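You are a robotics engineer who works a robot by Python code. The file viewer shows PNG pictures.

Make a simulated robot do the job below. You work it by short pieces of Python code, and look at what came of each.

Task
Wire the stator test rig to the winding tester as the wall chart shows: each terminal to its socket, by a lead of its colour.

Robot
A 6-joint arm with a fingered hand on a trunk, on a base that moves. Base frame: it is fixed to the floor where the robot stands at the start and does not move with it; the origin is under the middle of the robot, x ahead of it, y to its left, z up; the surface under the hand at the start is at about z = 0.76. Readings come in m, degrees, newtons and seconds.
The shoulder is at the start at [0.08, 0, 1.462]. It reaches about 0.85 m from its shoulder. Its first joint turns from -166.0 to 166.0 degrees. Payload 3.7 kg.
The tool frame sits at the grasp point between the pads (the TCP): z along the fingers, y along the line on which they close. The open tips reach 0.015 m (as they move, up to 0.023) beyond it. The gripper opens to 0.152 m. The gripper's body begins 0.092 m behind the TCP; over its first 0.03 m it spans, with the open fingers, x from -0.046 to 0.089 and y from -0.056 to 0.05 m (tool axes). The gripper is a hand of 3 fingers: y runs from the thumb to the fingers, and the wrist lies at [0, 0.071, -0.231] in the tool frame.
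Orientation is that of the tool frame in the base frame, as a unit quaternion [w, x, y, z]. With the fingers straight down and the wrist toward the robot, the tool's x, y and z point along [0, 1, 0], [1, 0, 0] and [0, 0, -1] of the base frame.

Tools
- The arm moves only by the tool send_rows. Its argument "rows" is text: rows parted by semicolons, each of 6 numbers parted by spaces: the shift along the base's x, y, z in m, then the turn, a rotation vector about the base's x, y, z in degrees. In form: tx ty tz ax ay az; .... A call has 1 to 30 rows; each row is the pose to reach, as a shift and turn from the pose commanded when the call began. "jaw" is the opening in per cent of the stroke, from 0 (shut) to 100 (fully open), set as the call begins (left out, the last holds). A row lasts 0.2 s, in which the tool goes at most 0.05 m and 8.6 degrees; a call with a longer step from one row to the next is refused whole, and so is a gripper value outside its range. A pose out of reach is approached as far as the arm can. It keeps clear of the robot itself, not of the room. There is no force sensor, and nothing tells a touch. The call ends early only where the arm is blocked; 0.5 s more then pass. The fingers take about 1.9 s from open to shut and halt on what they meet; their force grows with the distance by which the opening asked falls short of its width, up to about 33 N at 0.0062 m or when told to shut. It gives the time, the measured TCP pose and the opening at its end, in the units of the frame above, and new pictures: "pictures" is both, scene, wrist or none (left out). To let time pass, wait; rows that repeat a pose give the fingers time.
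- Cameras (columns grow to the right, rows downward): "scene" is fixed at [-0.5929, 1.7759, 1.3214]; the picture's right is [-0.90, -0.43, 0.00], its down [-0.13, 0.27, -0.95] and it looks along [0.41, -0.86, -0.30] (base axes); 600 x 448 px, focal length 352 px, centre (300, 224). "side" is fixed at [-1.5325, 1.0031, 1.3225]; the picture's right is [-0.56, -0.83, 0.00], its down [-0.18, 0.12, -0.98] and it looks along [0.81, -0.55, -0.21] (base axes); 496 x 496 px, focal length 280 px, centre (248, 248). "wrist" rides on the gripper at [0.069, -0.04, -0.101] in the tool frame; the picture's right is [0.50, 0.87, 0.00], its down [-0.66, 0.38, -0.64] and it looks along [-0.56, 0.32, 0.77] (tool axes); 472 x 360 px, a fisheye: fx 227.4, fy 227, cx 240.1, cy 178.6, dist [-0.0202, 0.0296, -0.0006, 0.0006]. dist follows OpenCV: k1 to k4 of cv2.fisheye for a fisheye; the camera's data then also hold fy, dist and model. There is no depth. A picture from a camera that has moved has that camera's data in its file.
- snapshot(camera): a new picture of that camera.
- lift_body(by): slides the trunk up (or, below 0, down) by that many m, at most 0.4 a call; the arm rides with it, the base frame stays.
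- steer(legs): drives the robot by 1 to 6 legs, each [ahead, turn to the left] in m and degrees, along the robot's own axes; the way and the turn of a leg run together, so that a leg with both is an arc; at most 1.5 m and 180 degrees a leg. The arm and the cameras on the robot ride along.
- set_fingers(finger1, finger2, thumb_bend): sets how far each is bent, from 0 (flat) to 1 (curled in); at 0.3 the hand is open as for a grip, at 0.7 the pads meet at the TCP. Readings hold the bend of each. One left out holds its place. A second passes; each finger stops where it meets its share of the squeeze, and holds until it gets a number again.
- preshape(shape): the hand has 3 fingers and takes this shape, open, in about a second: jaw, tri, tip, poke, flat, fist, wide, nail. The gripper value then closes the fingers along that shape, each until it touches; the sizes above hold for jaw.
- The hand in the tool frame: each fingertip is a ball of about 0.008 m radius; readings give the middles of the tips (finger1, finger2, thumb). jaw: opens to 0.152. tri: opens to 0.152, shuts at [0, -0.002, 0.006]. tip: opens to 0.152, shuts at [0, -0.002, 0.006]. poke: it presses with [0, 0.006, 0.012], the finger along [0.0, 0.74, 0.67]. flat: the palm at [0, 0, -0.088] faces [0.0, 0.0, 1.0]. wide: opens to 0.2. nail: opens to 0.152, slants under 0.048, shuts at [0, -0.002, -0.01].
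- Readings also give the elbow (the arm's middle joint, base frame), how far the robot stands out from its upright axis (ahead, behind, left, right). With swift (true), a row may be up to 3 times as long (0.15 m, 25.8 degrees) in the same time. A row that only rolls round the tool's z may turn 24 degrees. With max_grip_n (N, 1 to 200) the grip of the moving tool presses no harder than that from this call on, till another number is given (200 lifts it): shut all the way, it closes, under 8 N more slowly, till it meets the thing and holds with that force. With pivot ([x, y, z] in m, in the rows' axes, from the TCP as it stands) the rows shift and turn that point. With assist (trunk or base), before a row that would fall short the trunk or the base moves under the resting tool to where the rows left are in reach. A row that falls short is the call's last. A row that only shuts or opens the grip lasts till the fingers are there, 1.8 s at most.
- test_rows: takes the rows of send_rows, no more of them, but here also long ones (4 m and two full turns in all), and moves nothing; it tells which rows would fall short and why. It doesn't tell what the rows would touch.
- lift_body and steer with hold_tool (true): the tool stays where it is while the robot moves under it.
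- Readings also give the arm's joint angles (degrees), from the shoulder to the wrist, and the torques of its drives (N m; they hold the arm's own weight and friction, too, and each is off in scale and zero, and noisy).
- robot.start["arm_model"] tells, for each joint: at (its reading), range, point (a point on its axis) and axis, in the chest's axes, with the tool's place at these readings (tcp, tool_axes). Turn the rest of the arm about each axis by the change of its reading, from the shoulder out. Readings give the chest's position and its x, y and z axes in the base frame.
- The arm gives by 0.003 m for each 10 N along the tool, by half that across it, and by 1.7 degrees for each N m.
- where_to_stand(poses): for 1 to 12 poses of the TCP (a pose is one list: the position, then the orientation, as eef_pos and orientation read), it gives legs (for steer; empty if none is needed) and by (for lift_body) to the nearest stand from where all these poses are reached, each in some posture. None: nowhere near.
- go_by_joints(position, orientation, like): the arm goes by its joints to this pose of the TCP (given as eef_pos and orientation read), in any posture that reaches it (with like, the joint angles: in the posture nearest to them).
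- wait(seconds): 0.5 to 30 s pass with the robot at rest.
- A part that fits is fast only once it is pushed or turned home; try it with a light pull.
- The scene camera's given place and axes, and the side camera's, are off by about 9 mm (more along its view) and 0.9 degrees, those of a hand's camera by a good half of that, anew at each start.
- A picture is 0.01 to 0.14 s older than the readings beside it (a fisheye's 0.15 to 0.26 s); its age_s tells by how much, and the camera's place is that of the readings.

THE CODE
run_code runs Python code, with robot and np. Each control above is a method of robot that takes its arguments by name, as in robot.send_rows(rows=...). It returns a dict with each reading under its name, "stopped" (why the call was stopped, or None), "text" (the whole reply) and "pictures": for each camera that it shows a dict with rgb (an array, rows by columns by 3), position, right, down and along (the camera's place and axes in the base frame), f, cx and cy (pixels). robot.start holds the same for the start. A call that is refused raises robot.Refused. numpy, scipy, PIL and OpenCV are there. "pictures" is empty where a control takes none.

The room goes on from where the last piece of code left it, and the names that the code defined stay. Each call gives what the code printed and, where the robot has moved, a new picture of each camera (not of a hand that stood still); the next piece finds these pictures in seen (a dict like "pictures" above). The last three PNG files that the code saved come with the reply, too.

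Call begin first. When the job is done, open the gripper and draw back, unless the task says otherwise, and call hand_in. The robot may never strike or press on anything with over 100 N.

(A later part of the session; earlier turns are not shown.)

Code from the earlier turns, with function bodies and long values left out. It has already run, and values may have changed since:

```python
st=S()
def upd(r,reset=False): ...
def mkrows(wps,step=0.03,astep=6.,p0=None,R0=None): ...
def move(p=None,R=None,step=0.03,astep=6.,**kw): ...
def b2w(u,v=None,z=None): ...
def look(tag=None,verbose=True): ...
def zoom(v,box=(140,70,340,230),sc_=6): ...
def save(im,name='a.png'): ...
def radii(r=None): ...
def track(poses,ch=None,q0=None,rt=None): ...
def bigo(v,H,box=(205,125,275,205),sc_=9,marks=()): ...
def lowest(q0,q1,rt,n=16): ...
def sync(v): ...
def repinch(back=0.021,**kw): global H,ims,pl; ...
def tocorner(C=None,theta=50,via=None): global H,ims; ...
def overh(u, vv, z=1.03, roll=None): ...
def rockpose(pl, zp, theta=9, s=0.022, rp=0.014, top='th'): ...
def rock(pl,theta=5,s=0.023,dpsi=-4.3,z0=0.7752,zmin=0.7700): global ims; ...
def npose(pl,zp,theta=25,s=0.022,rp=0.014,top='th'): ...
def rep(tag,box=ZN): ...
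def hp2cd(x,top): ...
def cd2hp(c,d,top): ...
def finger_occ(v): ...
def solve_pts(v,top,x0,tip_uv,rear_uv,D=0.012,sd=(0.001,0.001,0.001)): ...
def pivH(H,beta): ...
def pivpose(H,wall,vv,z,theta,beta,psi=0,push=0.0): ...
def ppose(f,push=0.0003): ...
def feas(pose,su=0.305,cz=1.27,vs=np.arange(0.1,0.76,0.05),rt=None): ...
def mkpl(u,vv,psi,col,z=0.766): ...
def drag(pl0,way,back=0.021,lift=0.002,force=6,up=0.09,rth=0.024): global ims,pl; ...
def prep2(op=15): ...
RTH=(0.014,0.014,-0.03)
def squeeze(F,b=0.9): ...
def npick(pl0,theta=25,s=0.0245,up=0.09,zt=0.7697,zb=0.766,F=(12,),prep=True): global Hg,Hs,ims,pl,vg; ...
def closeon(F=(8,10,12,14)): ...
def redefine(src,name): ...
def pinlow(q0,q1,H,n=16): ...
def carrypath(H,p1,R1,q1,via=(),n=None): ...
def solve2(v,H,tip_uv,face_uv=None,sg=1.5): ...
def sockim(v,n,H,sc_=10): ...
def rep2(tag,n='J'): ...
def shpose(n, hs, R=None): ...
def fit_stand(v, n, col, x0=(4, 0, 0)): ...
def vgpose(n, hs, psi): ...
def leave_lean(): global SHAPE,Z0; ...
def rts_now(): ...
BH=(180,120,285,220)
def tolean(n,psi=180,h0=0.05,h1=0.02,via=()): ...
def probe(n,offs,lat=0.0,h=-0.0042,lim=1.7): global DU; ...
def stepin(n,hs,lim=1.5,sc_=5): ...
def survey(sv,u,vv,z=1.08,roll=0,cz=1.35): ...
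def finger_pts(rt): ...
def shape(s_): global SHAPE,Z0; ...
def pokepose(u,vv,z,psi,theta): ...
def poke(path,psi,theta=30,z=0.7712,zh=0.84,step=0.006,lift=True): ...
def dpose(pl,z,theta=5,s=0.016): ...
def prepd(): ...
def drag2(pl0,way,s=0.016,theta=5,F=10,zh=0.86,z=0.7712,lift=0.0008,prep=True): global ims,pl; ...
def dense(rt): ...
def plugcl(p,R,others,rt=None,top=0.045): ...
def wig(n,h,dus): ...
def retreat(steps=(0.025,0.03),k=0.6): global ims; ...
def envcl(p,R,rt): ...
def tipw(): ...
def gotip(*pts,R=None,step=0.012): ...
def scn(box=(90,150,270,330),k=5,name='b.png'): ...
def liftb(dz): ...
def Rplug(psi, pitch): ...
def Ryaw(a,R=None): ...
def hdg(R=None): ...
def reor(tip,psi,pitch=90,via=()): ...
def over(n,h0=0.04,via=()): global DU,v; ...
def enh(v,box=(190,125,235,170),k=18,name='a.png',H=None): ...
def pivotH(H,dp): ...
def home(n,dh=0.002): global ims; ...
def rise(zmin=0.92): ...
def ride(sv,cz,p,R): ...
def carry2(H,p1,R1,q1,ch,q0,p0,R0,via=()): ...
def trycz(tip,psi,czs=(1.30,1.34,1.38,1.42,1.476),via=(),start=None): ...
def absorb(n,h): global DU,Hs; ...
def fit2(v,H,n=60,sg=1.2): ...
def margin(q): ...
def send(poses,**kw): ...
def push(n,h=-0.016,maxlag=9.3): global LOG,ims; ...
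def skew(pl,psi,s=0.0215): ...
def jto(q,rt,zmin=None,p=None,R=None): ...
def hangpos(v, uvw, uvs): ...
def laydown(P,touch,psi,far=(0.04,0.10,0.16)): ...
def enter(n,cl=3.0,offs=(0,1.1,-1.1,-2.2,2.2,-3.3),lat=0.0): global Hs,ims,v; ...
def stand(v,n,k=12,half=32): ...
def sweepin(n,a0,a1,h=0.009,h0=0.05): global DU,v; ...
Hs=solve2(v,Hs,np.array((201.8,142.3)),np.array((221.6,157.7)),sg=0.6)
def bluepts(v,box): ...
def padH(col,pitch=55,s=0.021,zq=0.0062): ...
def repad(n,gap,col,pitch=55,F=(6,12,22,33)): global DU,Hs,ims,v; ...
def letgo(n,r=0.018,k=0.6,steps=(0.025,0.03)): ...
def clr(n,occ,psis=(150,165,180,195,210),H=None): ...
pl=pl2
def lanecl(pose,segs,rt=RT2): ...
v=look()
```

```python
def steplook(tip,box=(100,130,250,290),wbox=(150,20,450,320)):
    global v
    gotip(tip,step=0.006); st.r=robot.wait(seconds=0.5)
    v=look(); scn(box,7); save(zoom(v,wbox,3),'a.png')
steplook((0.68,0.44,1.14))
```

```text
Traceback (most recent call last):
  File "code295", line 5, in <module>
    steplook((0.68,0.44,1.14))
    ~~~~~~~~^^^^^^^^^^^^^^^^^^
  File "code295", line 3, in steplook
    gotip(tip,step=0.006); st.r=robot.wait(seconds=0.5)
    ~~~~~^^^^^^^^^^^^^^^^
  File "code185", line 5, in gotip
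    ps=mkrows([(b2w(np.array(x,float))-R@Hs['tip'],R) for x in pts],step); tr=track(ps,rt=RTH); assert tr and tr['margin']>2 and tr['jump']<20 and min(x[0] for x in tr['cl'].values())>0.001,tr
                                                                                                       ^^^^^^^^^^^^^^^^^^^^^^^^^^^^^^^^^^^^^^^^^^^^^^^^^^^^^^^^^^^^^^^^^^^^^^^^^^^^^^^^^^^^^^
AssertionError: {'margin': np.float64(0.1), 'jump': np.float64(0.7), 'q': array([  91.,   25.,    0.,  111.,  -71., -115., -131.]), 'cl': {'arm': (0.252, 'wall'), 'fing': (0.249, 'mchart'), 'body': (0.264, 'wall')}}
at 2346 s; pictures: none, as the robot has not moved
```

```python
def chk(pts,R,ch=None):
    ps=mkrows([(b2w(np.array(x,float))-R@Hs['tip'],R) for x in pts],0.012); tr=track(ps,rt=RTH)
    return None if not tr else (round(tr['margin']),round(tr['jump']),tr['q'])
for psi in (-93,-70,-50,-30):
    for pit in (0,10,30,50):
        print(psi,pit,chk([(0.68,0.44,1.14)],Rplug(psi,pit)),chk([(0.68,0.44,1.14),(0.72,0.42,1.28)],Rplug(psi,pit)))
```

```text
-93 0 (4, 3, array([  86.,   24.,    0.,  104.,  -80., -111., -129.])) (4, 3, array([  89.,   44.,    0.,  102.,  -85., -111., -148.]))
-93 10 (0, 2, array([  91.,   27.,    0.,  107.,  -72., -115., -134.])) (-3, 2, array([  94.,   48.,    0.,  102.,  -78., -118., -152.]))
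-93 30 (-11, 3, array([ 103.,   33.,    0.,  110.,  -52., -126., -140.])) (-17, 3, array([ 104.,   56.,    0.,   99.,  -60., -132., -153.]))
-93 50 (-20, 6, array([ 115.,   38.,    0.,  104.,  -29., -135., -136.])) (-28, 6, array([ 115.,   61.,    0.,   90.,  -34., -143., -144.]))
-70 0 (8, 4, array([  86.,   12.,    0.,  123.,  -68.,  -97., -141.])) (8, 4, array([  90.,   36.,    0.,  123.,  -69., -104., -164.]))
-70 10 (7, 4, array([  91.,   18.,    0.,  124.,  -59., -104., -148.])) (2, 4, array([  94.,   42.,    0.,  121.,  -63., -113., -168.]))
-70 30 (-4, 6, array([ 103.,   28.,    0.,  119.,  -41., -119., -155.])) (-14, 6, array([ 105.,   52.,    0.,  110.,  -47., -129., -168.]))
-70 50 (-14, 6, array([ 114.,   37.,    0.,  106.,  -22., -130., -153.])) (-23, 6, array([ 114.,   60.,    0.,   92.,  -26., -138., -159.]))
-50 0 (9, 4, array([  92.,    2.,    0.,  137.,  -49.,  -84., -153.])) (-5, 4, array([  95.,   31.,    0.,  139.,  -47., -103., -177.]))
-50 10 (8, 5, array([  97.,   10.,    0.,  136.,  -41.,  -96., -161.])) (-8, 5, array([ 100.,   39.,    0.,  133.,  -43., -114., -180.]))
-50 30 (-1, 6, array([ 106.,   25.,    0.,  126.,  -28., -116., -168.])) (-15, 6, array([ 108.,   51.,    0.,  117.,  -32., -130., -178.]))
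-50 50 (-12, 6, array([ 114.,   36.,    0.,  107.,  -16., -127., -167.])) (-21, 6, array([ 114.,   59.,    0.,   95.,  -18., -136., -172.]))
-30 0 (-1, 8, array([ 107.,   -5.,    0.,  145.,  -18.,  -72., -173.])) (-51, 187, array([108.,  28.,   0., 148., 164., 106.,  -4.]))
-30 10 (-5, 7, array([ 108.,    6.,    0.,  143.,  -14.,  -90., -177.])) (-63, 198, array([110.,  37.,   0., 141., 165., 118.,  -5.]))
-30 30 (-59, 226, array([112.,  23.,   0., 131., 169., 114.,  -1.])) (-76, 226, array([112.,  50.,   0., 121., 168., 131.,  -6.]))
-30 50 (-70, 249, array([114.,  35.,   0., 109., 172., 125.,  -2.])) (-81, 249, array([114.,  59.,   0.,  97., 171., 136.,  -4.]))
at 2346 s; pictures: none, as the robot has not moved
```

```python
R_=Rplug(-88,-8); print(chk([(0.68,0.44,1.14),(0.72,0.42,1.28)],R_))
gotip((0.66,0.42,1.085),R=R_,step=0.006)
steplook((0.68,0.44,1.14))
```

```text
(6, 4, array([  86.,   38.,    0.,  106.,  -88., -104., -147.]))
[0.66  0.42  1.085] [  85.   12.    0.  102.  -82. -102. -117.] [(11.6, -1.3), (12.3, -1.2)]
[0.68 0.44 1.14] [  82.   19.    0.  104.  -85. -105. -126.] [(11.6, -1.3), (12.3, -1.2)]
loc n=6 med px 0.06 true-cmd mm [1.7 0.6 1.4] deg [ 0.13 -0.11  0.34] true-read [-0.4  0.1 -0.3]
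at 2352 s; pictures: scene, wrist, side, b.png, a.png
```

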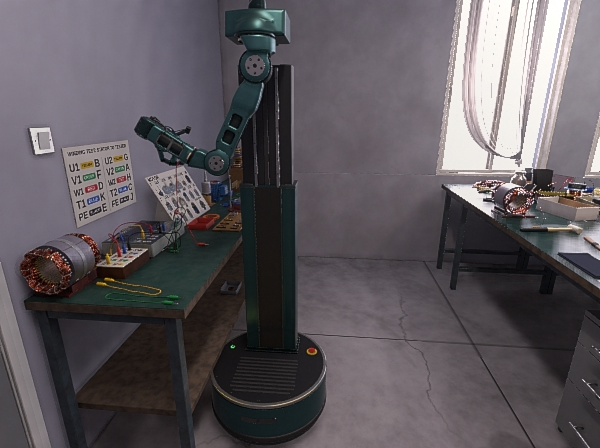

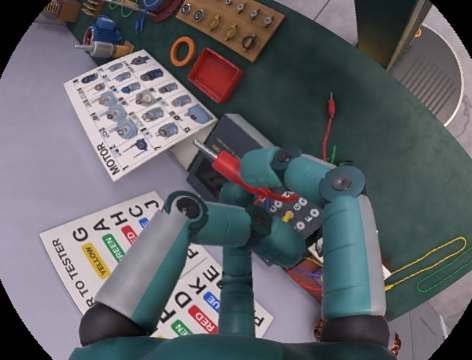

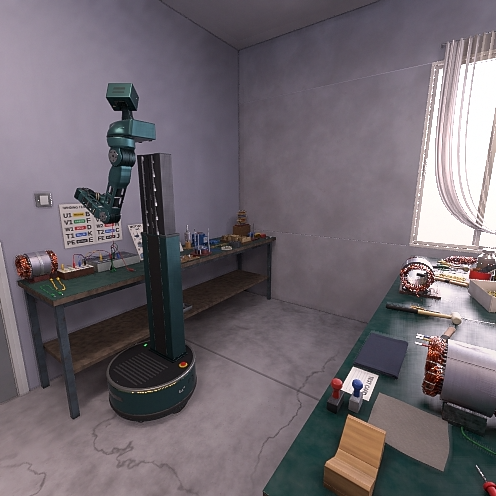

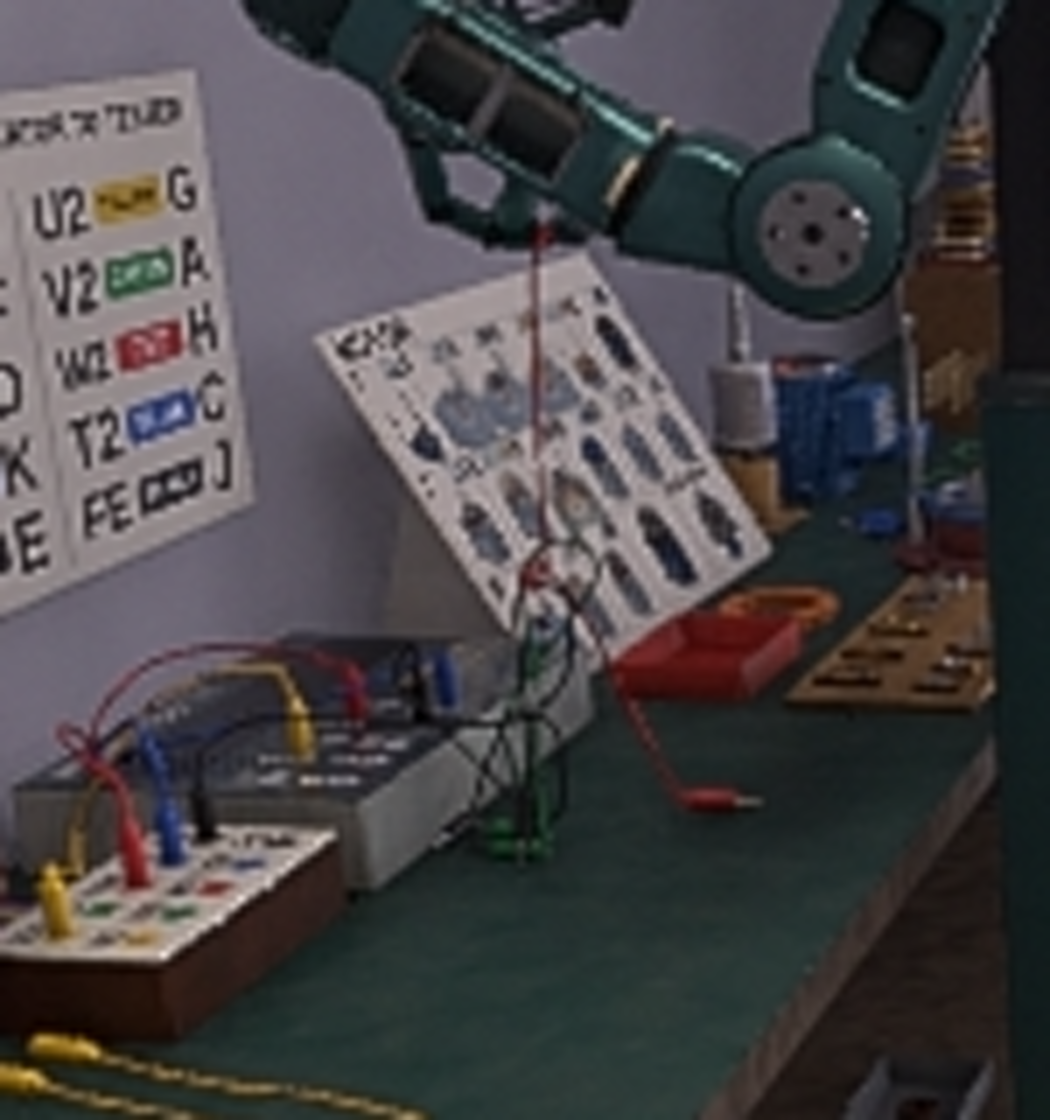

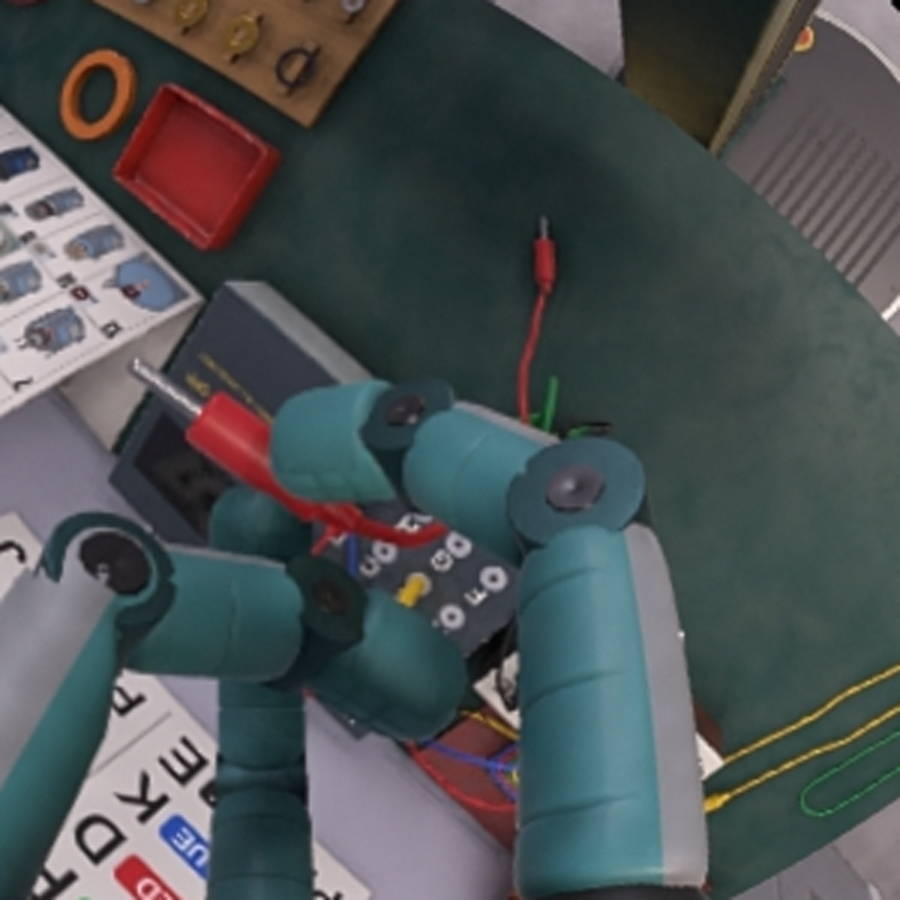

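```python
steplook((0.70,0.44,1.20),box=(100,120,250,280))
```

```text
[0.7  0.44 1.2 ] [  83.   27.    0.  106.  -87. -105. -136.] [(11.6, -1.3), (12.3, -1.2)]
loc n=2 med px 0.03 true-cmd mm [ 2.4  1.7 -0.8] deg [ 0.07 -0.15  0.34] true-read [1.5 0.7 0.6]
at 2357 s; pictures: scene, wrist, side, b.png, a.png
```

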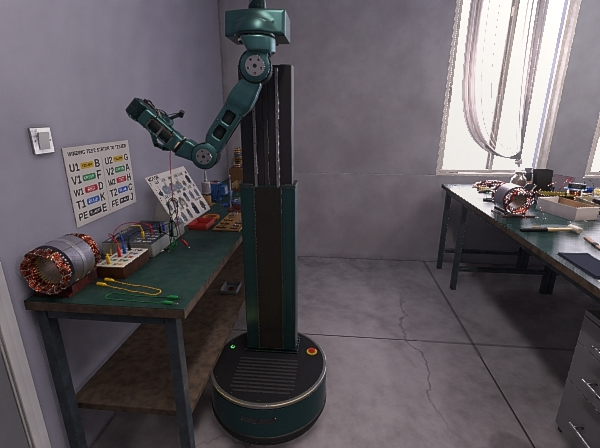

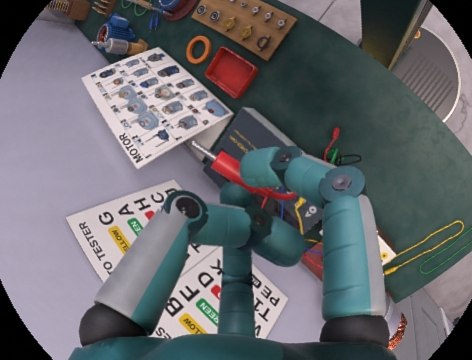

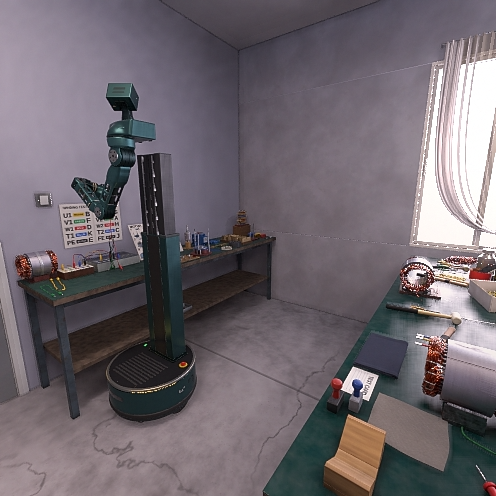

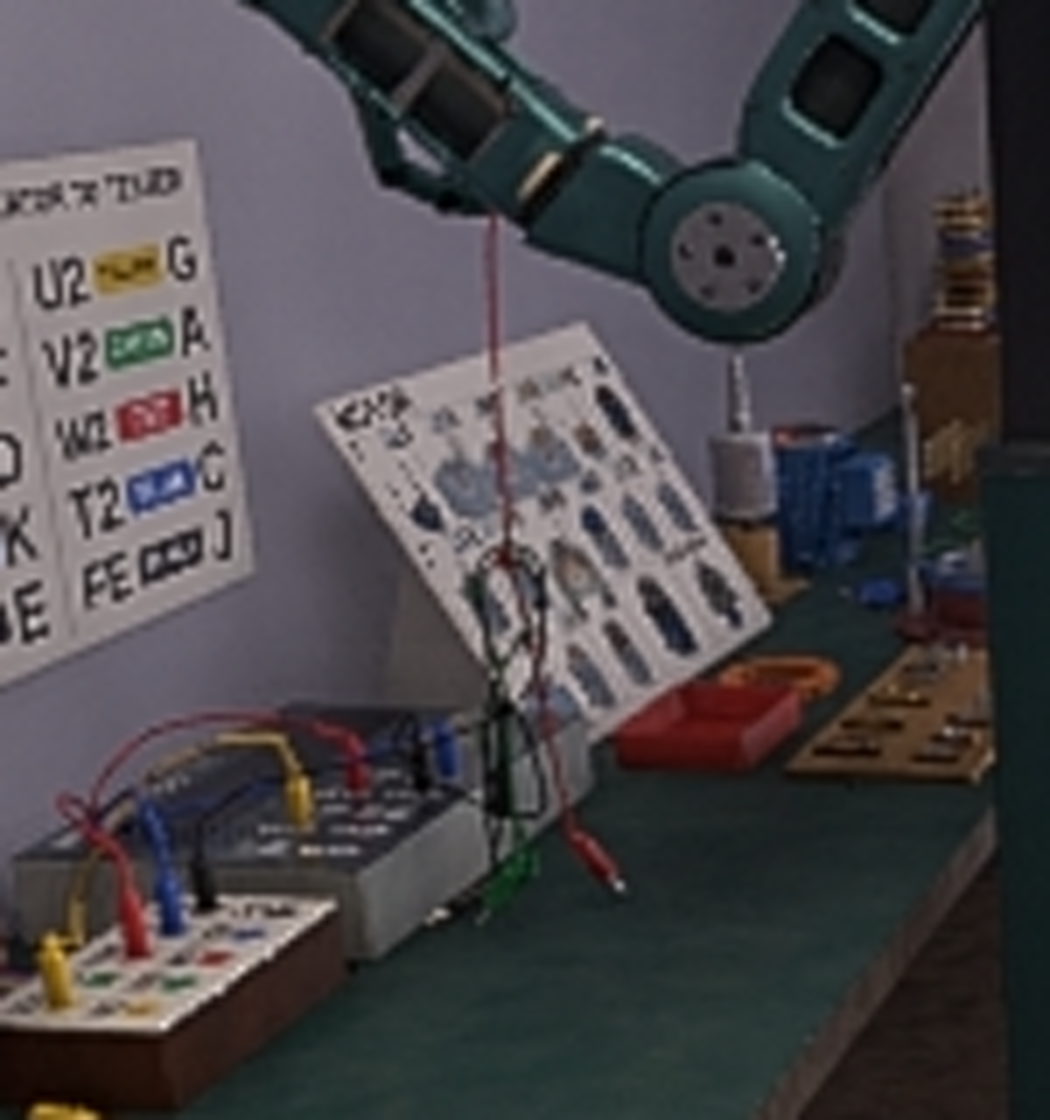

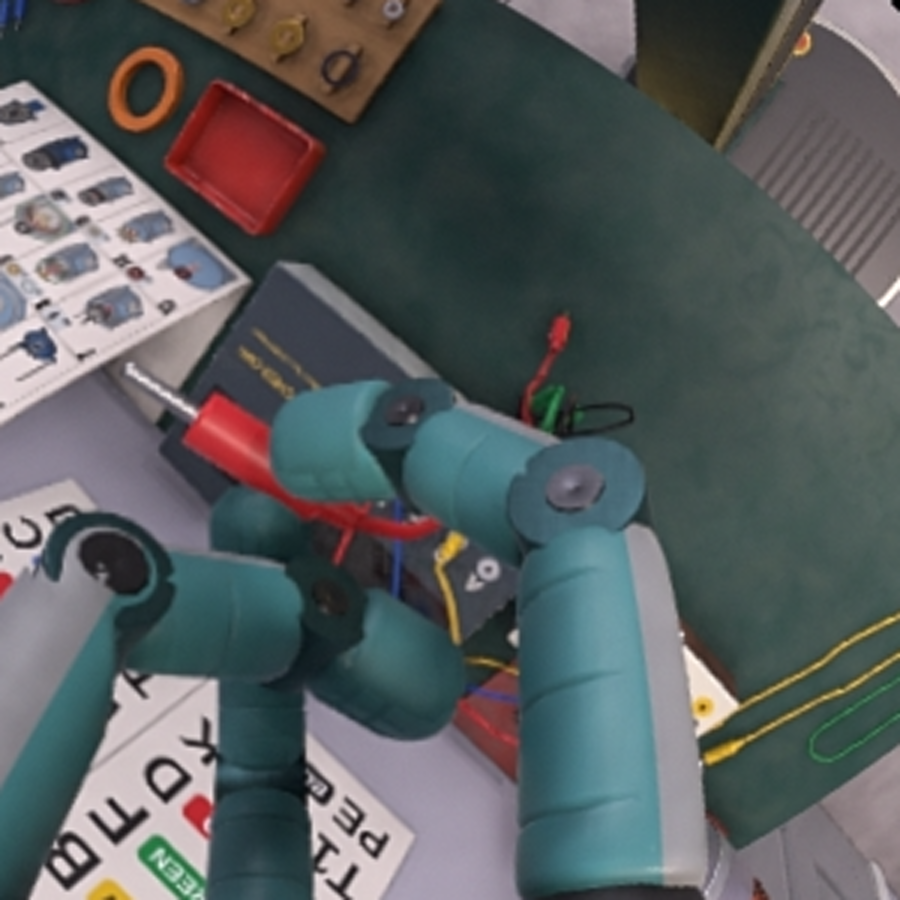

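```python
steplook((0.71,0.44,1.26),box=(100,110,250,270))
```

```text
[0.71 0.44 1.26] [  83.   35.    0.  107.  -90. -105. -145.] [(11.6, -1.3), (12.3, -1.2)]
loc n=1  true-cmd mm [1.7 1.2 0.9] deg [ 0.01 -0.02  0.35] true-read [0. 0. 0.]
at 2362 s; pictures: scene, wrist, side, b.png, a.png
```

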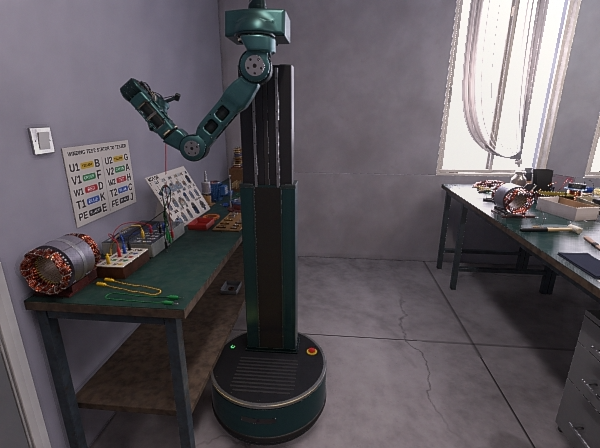

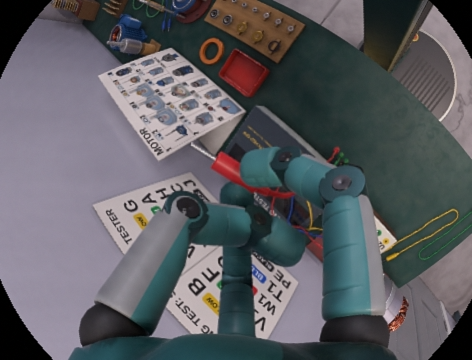

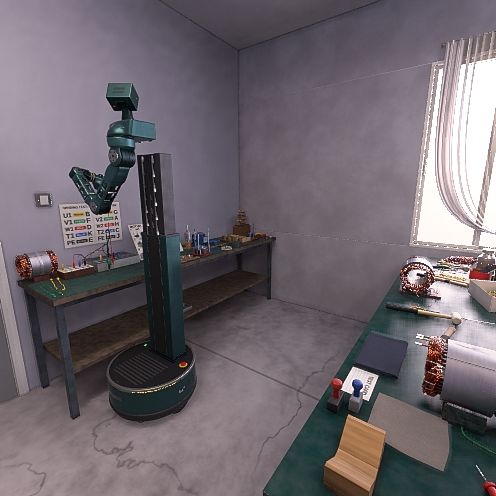

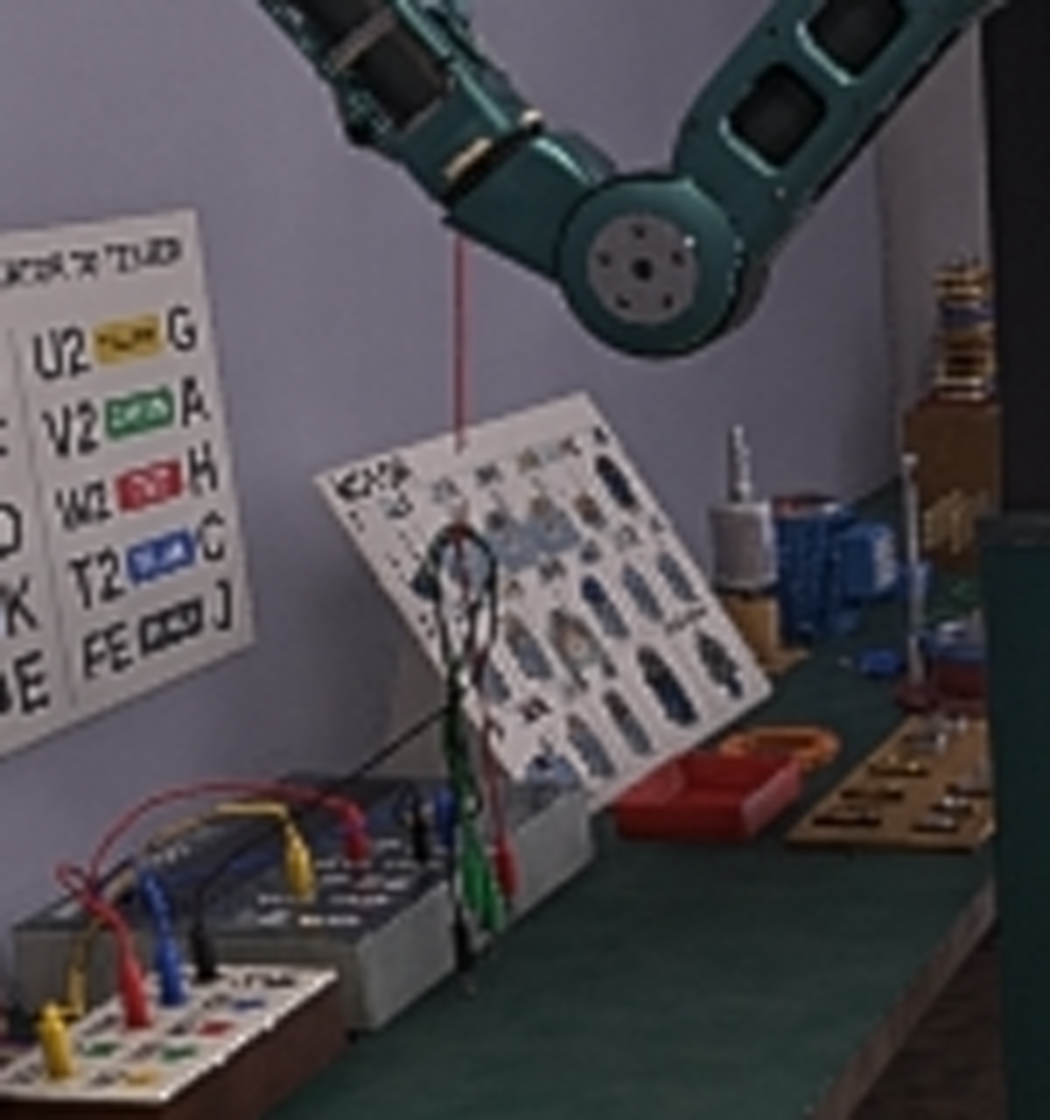

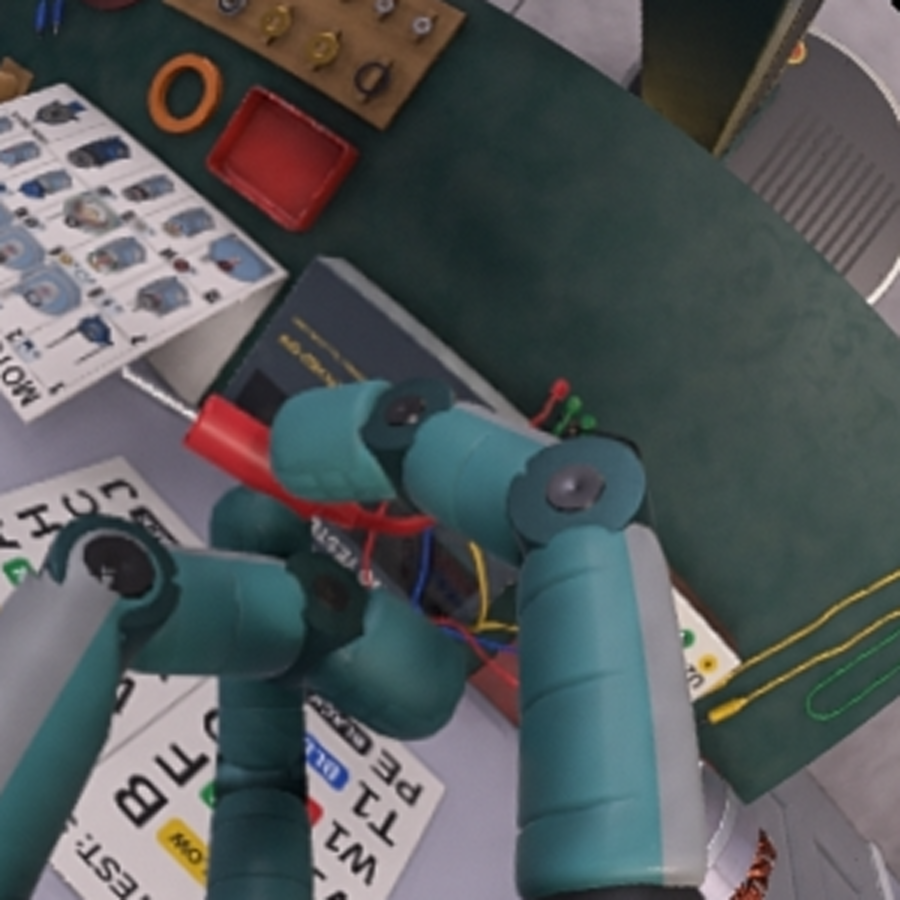

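```python
print(hdg())
pts=[(0.70,0.42,1.18),(0.66,0.33,1.08),(0.62,0.24,1.02),(0.58,0.14,0.99),(0.56,0.06,0.99)]
for psi in (-88,-105,-120):
    for pit in (-8,-20,-35):
        R_=Rplug(psi,pit); print(psi,pit,[ (lambda o:None if o is None else o[:2])(chk(pts[:k],R_)) for k in (1,3,4,5)], chk(pts[:4],R_))
save(bigo(v,Hs,BH,7),'a.png')
```

```text
(np.float64(-88.0), np.float64(-8.000000000000004))
-88 -8 [(10, 2), (10, 2), (-2, 2), (-12, 2)] (-2, 2, array([ 132.,   13.,    0.,   80.,  -72.,  -53., -108.]))
-88 -20 [(11, 3), (11, 3), (1, 3), (-10, 3)] (1, 3, array([129.,  12.,   0.,  71., -95., -54., -84.]))
-88 -35 [(11, 4), (11, 4), (3, 4), (-9, 11)] (3, 4, array([ 127.,   17.,    0.,   47., -121.,  -68.,  -55.]))
-105 -8 [(0, 4), (0, 4), (0, 4), (-7, 4)] (0, 4, array([127.,  25.,   0.,  61., -78., -72., -95.]))
-105 -20 [(2, 5), (2, 5), (2, 5), None] (2, 5, array([124.,  27.,   0.,  46., -94., -76., -76.]))
-105 -35 [(2, 8), (2, 8), None, None] None
-120 -8 [(-10, 6), (-10, 6), (-10, 6), None] (-10, 6, array([126.,  44.,   0.,  25., -79., -84., -74.]))
-120 -20 [(-10, 10), None, None, None] None
-120 -35 [None, None, None, None] None
at 2362 s; pictures: a.png
```

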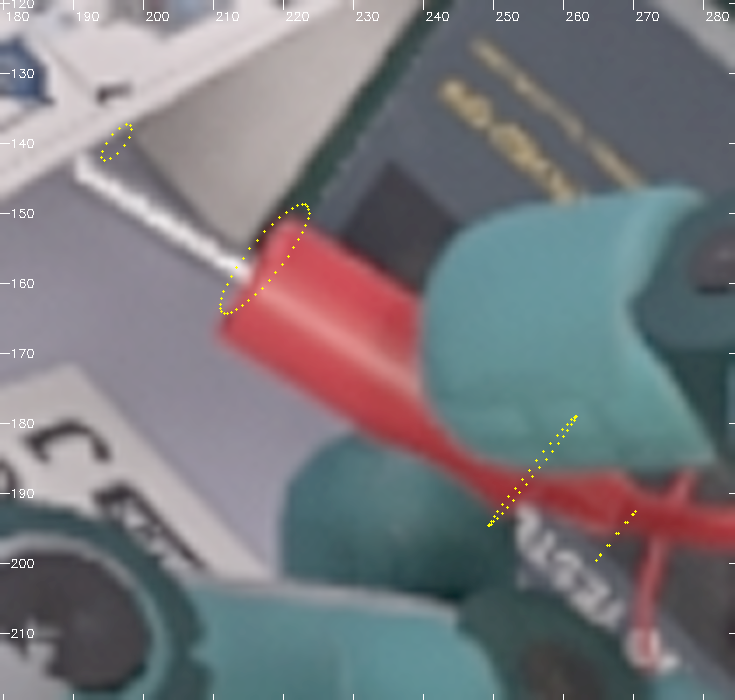

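```python
R_=Rplug(-88,-22)
gotip((0.70,0.42,1.20),(0.67,0.35,1.12),R=R_,step=0.007)
steplook((0.63,0.26,1.04),box=(100,150,260,300),wbox=(150,60,450,360))
```

```text
[0.67 0.35 1.12] [  92.   13.    0.   96.  -92.  -90. -112.] [(11.6, -1.3), (12.3, -1.2)]
[0.63 0.26 1.04] [107.   8.   0.  85. -91. -75. -96.] [(11.6, -1.3), (12.3, -1.2)]
loc n=3 med px 0.04 true-cmd mm [ 2.5 -0.7 -0.9] deg [0.19 0.01 0.47] true-read [0.1 0.2 0.1]
at 2373 s; pictures: scene, wrist, side, b.png, a.png
```

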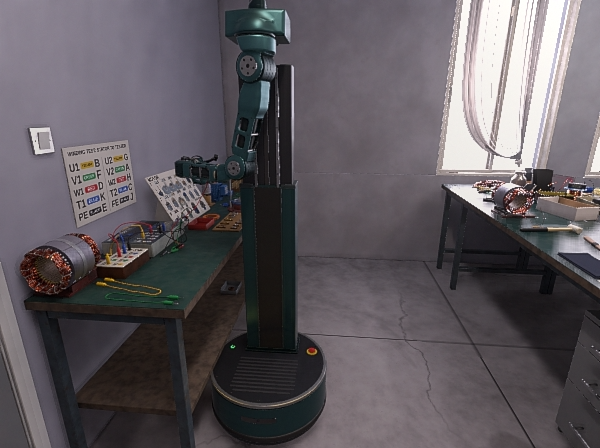

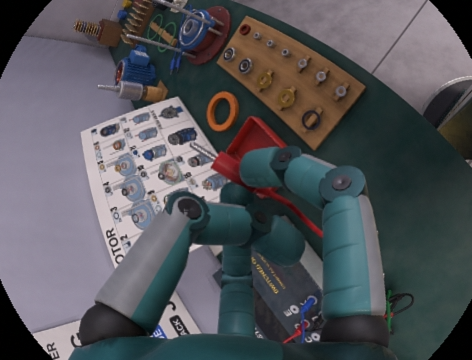

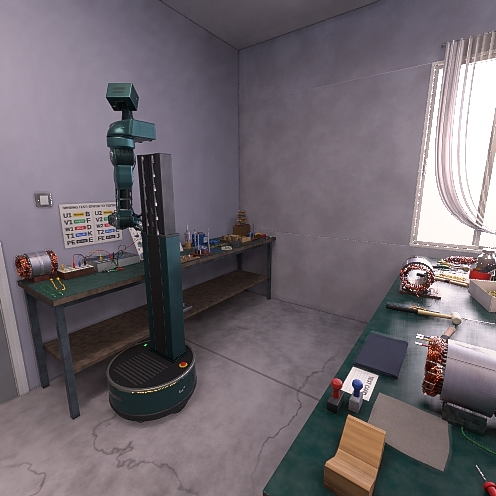

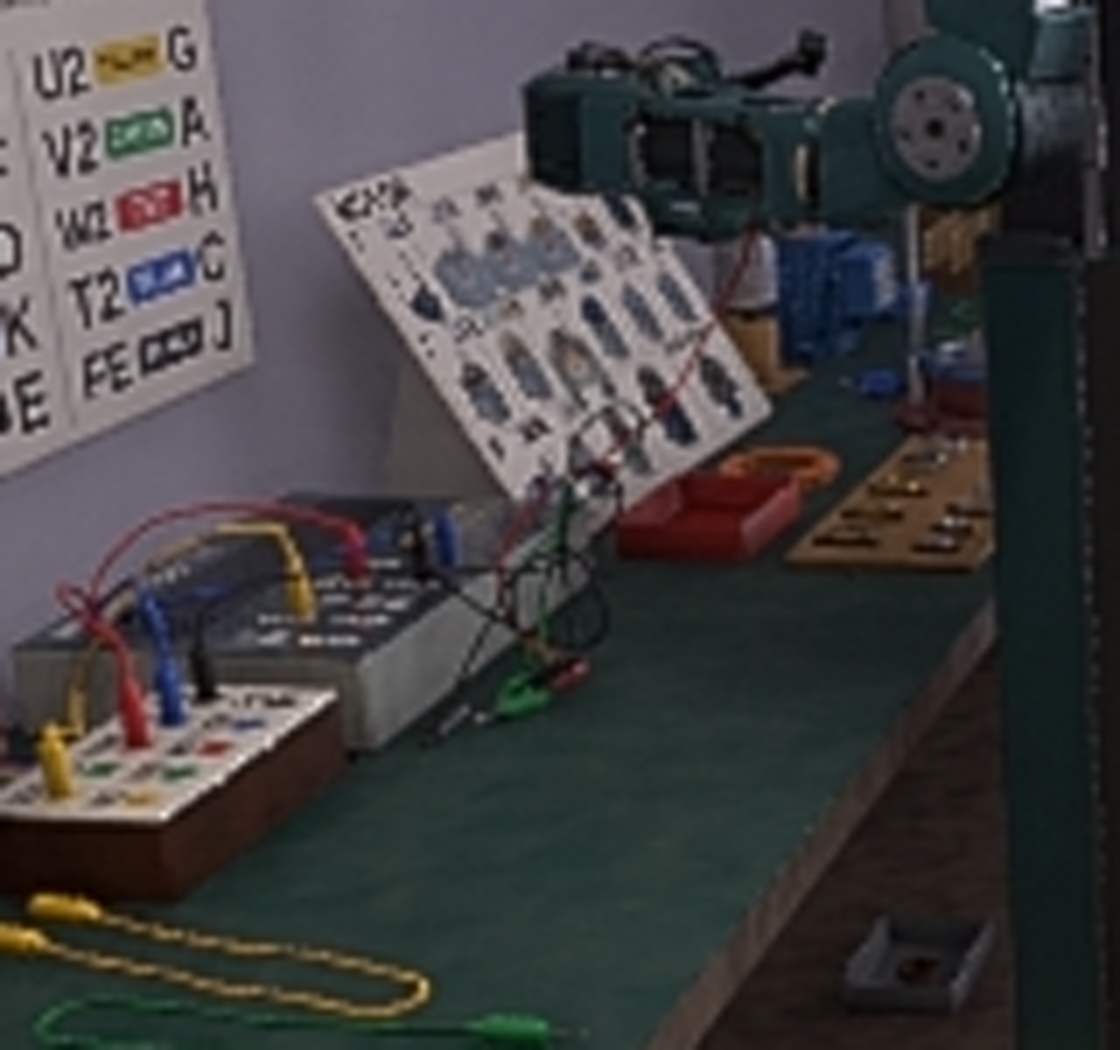

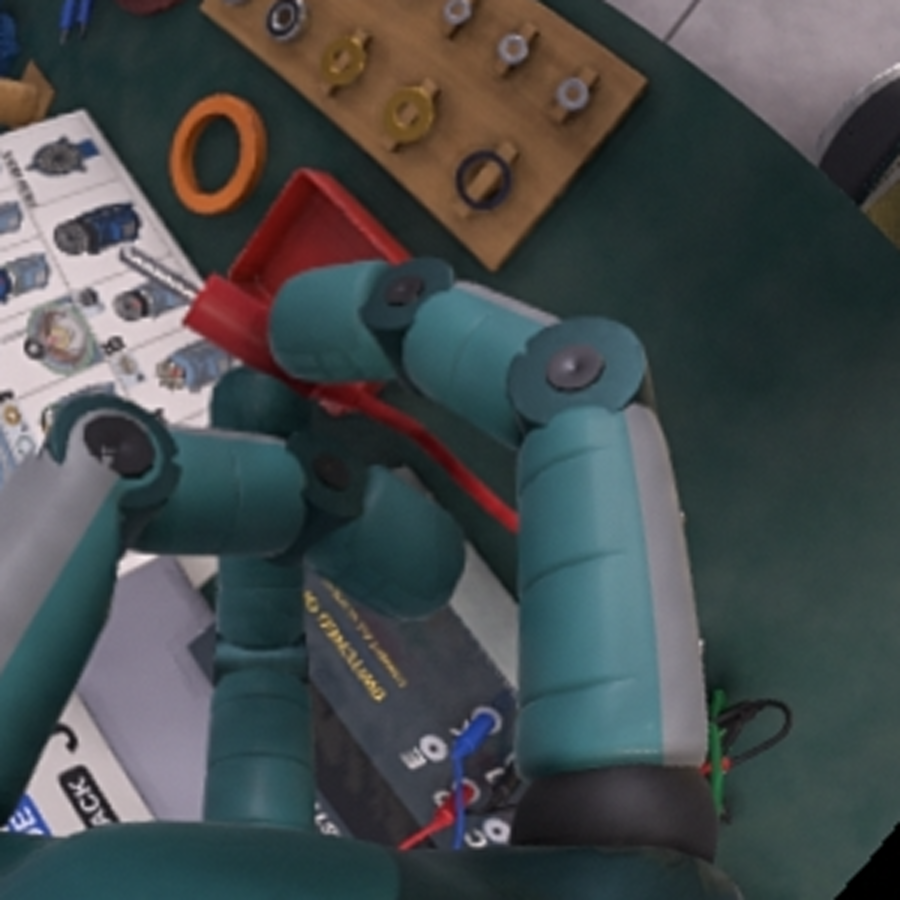

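```python
steplook((0.61,0.20,1.03),box=(120,180,230,280),wbox=(150,60,450,360)); scn((120,180,230,280),10)
```

```text
[0.61 0.2  1.03] [118.   9.   0.  81. -92. -65. -93.] [(11.6, -1.3), (12.3, -1.2)]
loc n=1  true-cmd mm [1.6 1.2 0.3] deg [0.18 0.02 0.48] true-read [0. 0. 0.]
at 2377 s; pictures: scene, wrist, side, a.png, b.png
```

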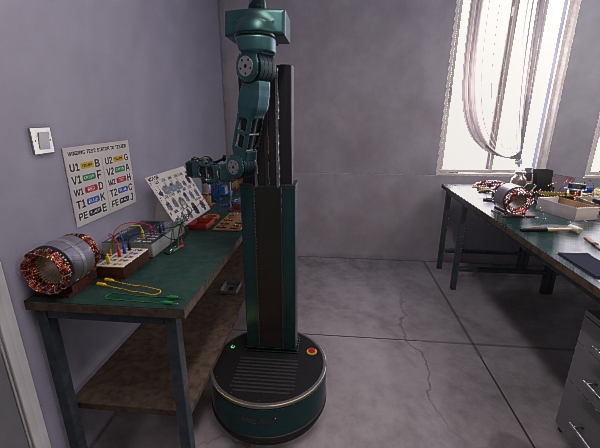

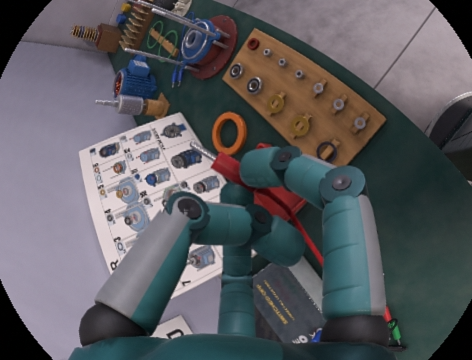

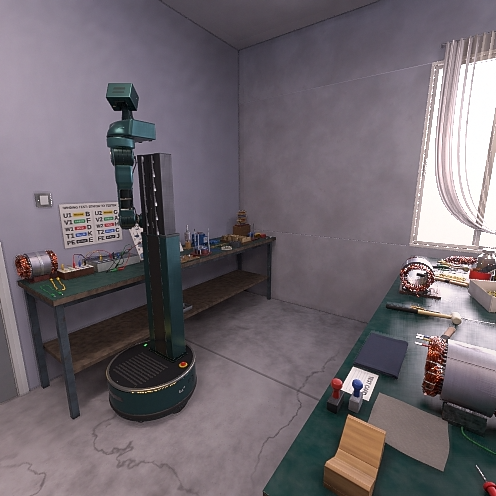

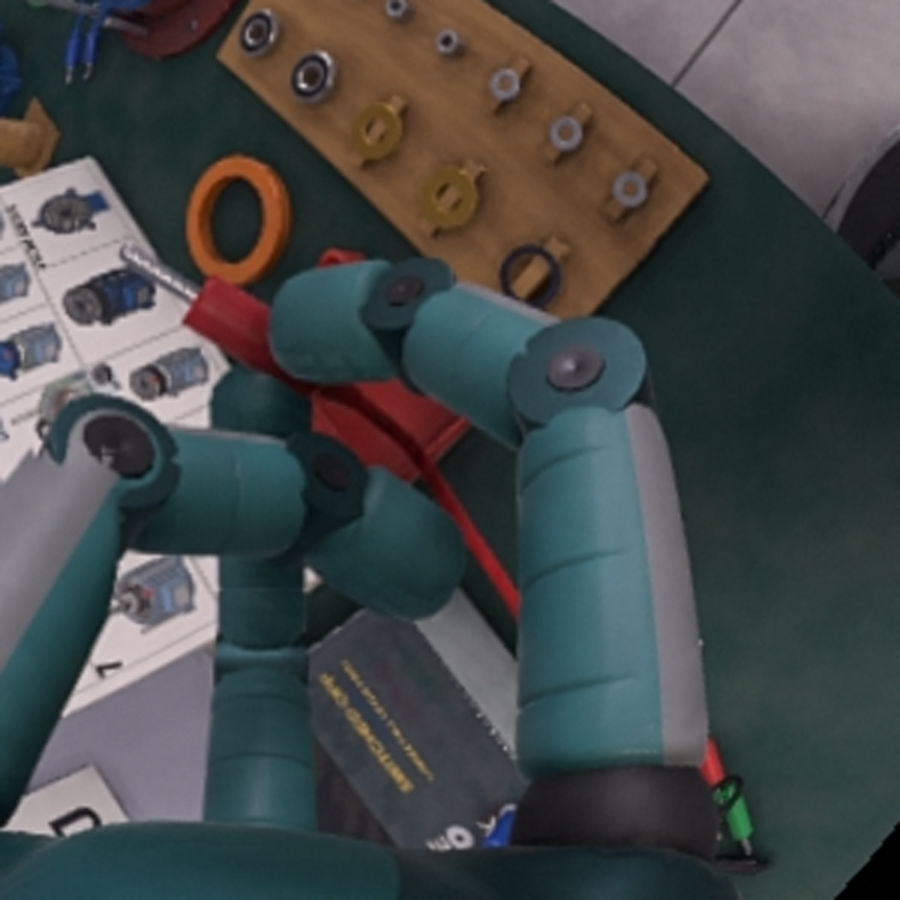

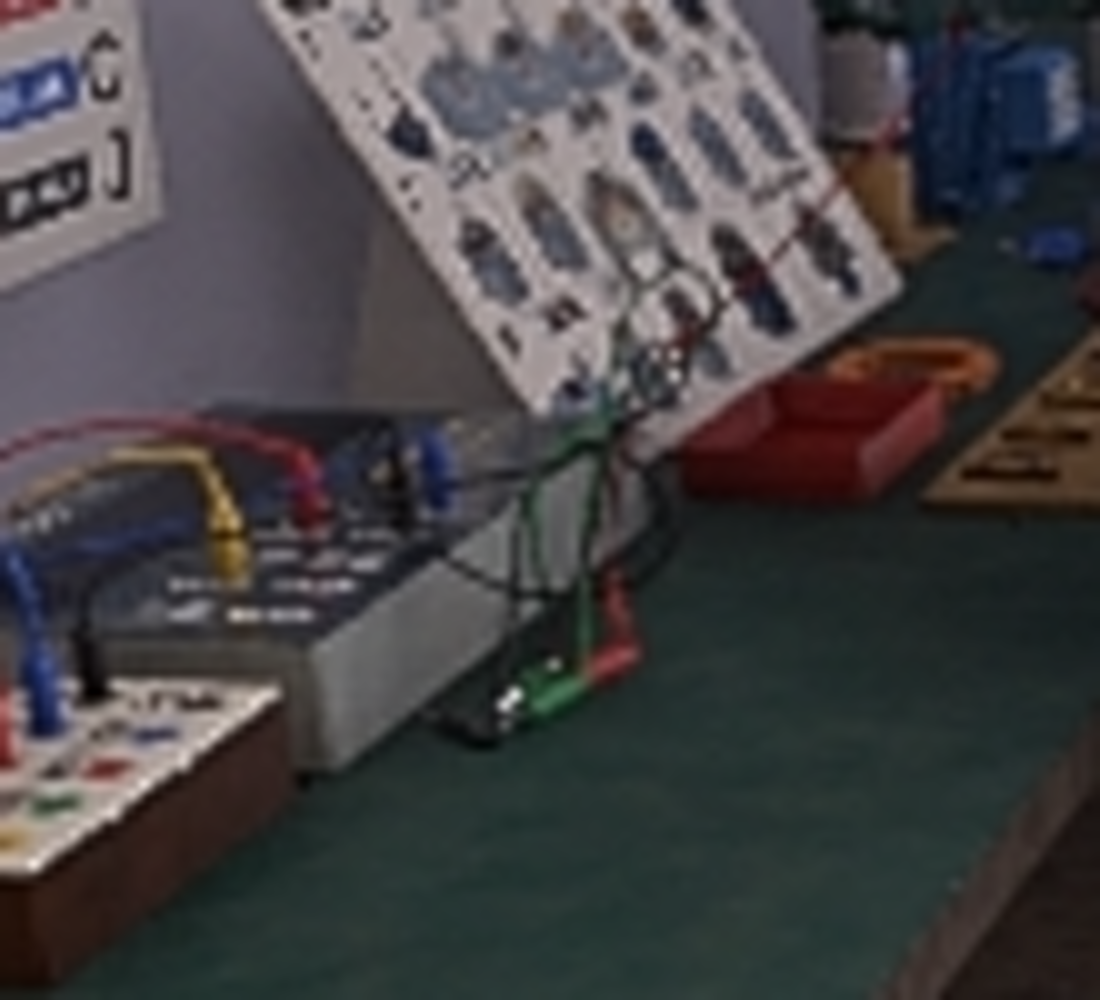

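```python
def stepbase(d,box=(120,180,230,280)):
    global v
    r=robot.steer(legs=[[d,0]]); upd(r,True); print(r['stopped'],tipw().round(3),radii()[:2]); v=look(); scn(box,10); save(zoom(v,(150,60,450,360),3),'a.png')
stepbase(-0.06)
```

```text
None [0.613 0.141 1.031] [(11.6, -1.3), (12.3, -1.2)]
loc n=0  true-cmd mm [-0.4  2.4  0.3] deg [-0.02 -0.1   0.05] true-read [0. 0. 0.]
at 2380 s; pictures: scene, wrist, side, b.png, a.png
```

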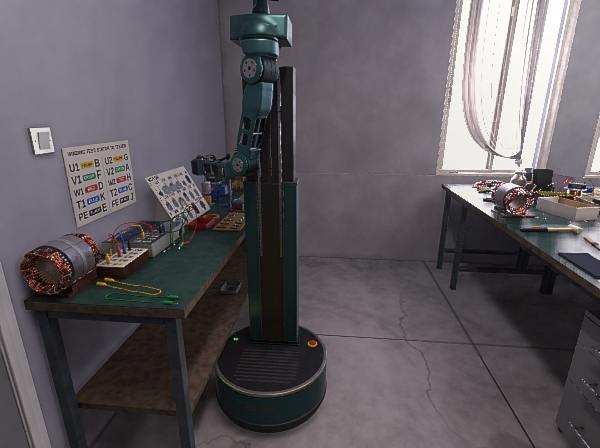

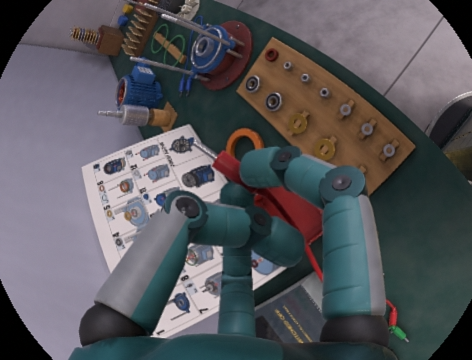

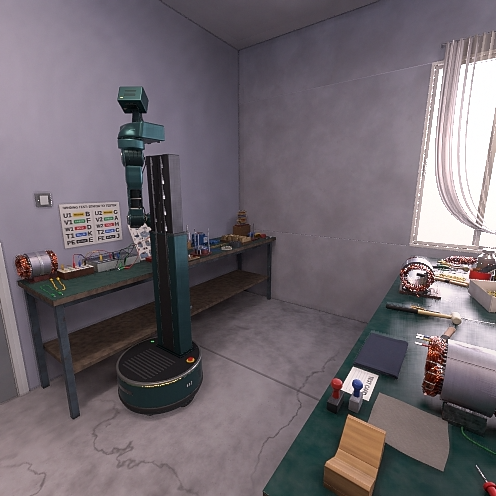

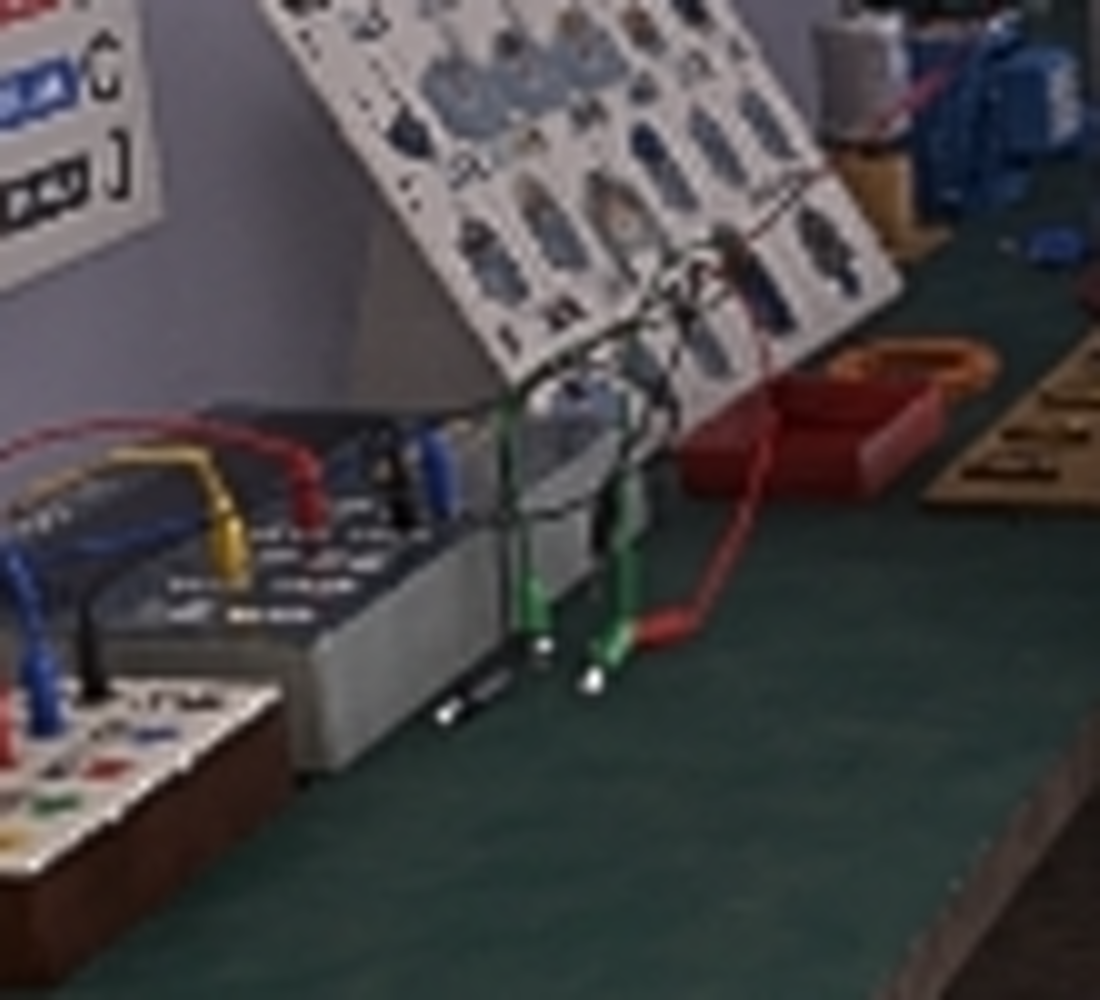

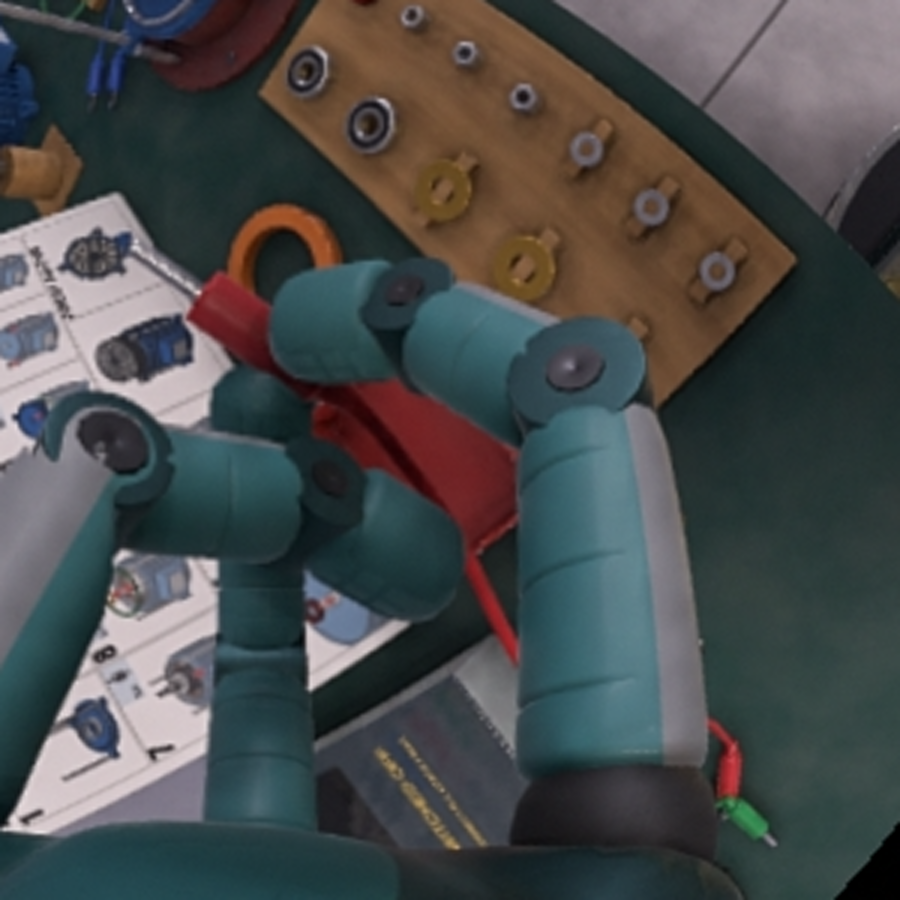

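```python
R_=Rplug(-95,-12); print(chk([(0.59,0.145,0.93)],R_))
gotip((0.59,0.145,0.93),R=R_,step=0.007); v=look(); scn((120,180,230,280),10); save(zoom(v,(150,60,450,360),3),'a.png')
```

```text
(10, 3, array([119.,  15.,   0.,  60., -87., -69., -81.]))
[0.59  0.145 0.93 ] [119.  14.   0.  61. -87. -69. -81.] [(11.6, -1.3), (12.3, -1.2)]
loc n=0  true-cmd mm [-1.6  1.  -0.3] deg [ 0.02  0.09 -0.03] true-read [0. 0. 0.]
at 2383 s; pictures: scene, wrist, side, b.png, a.png
```

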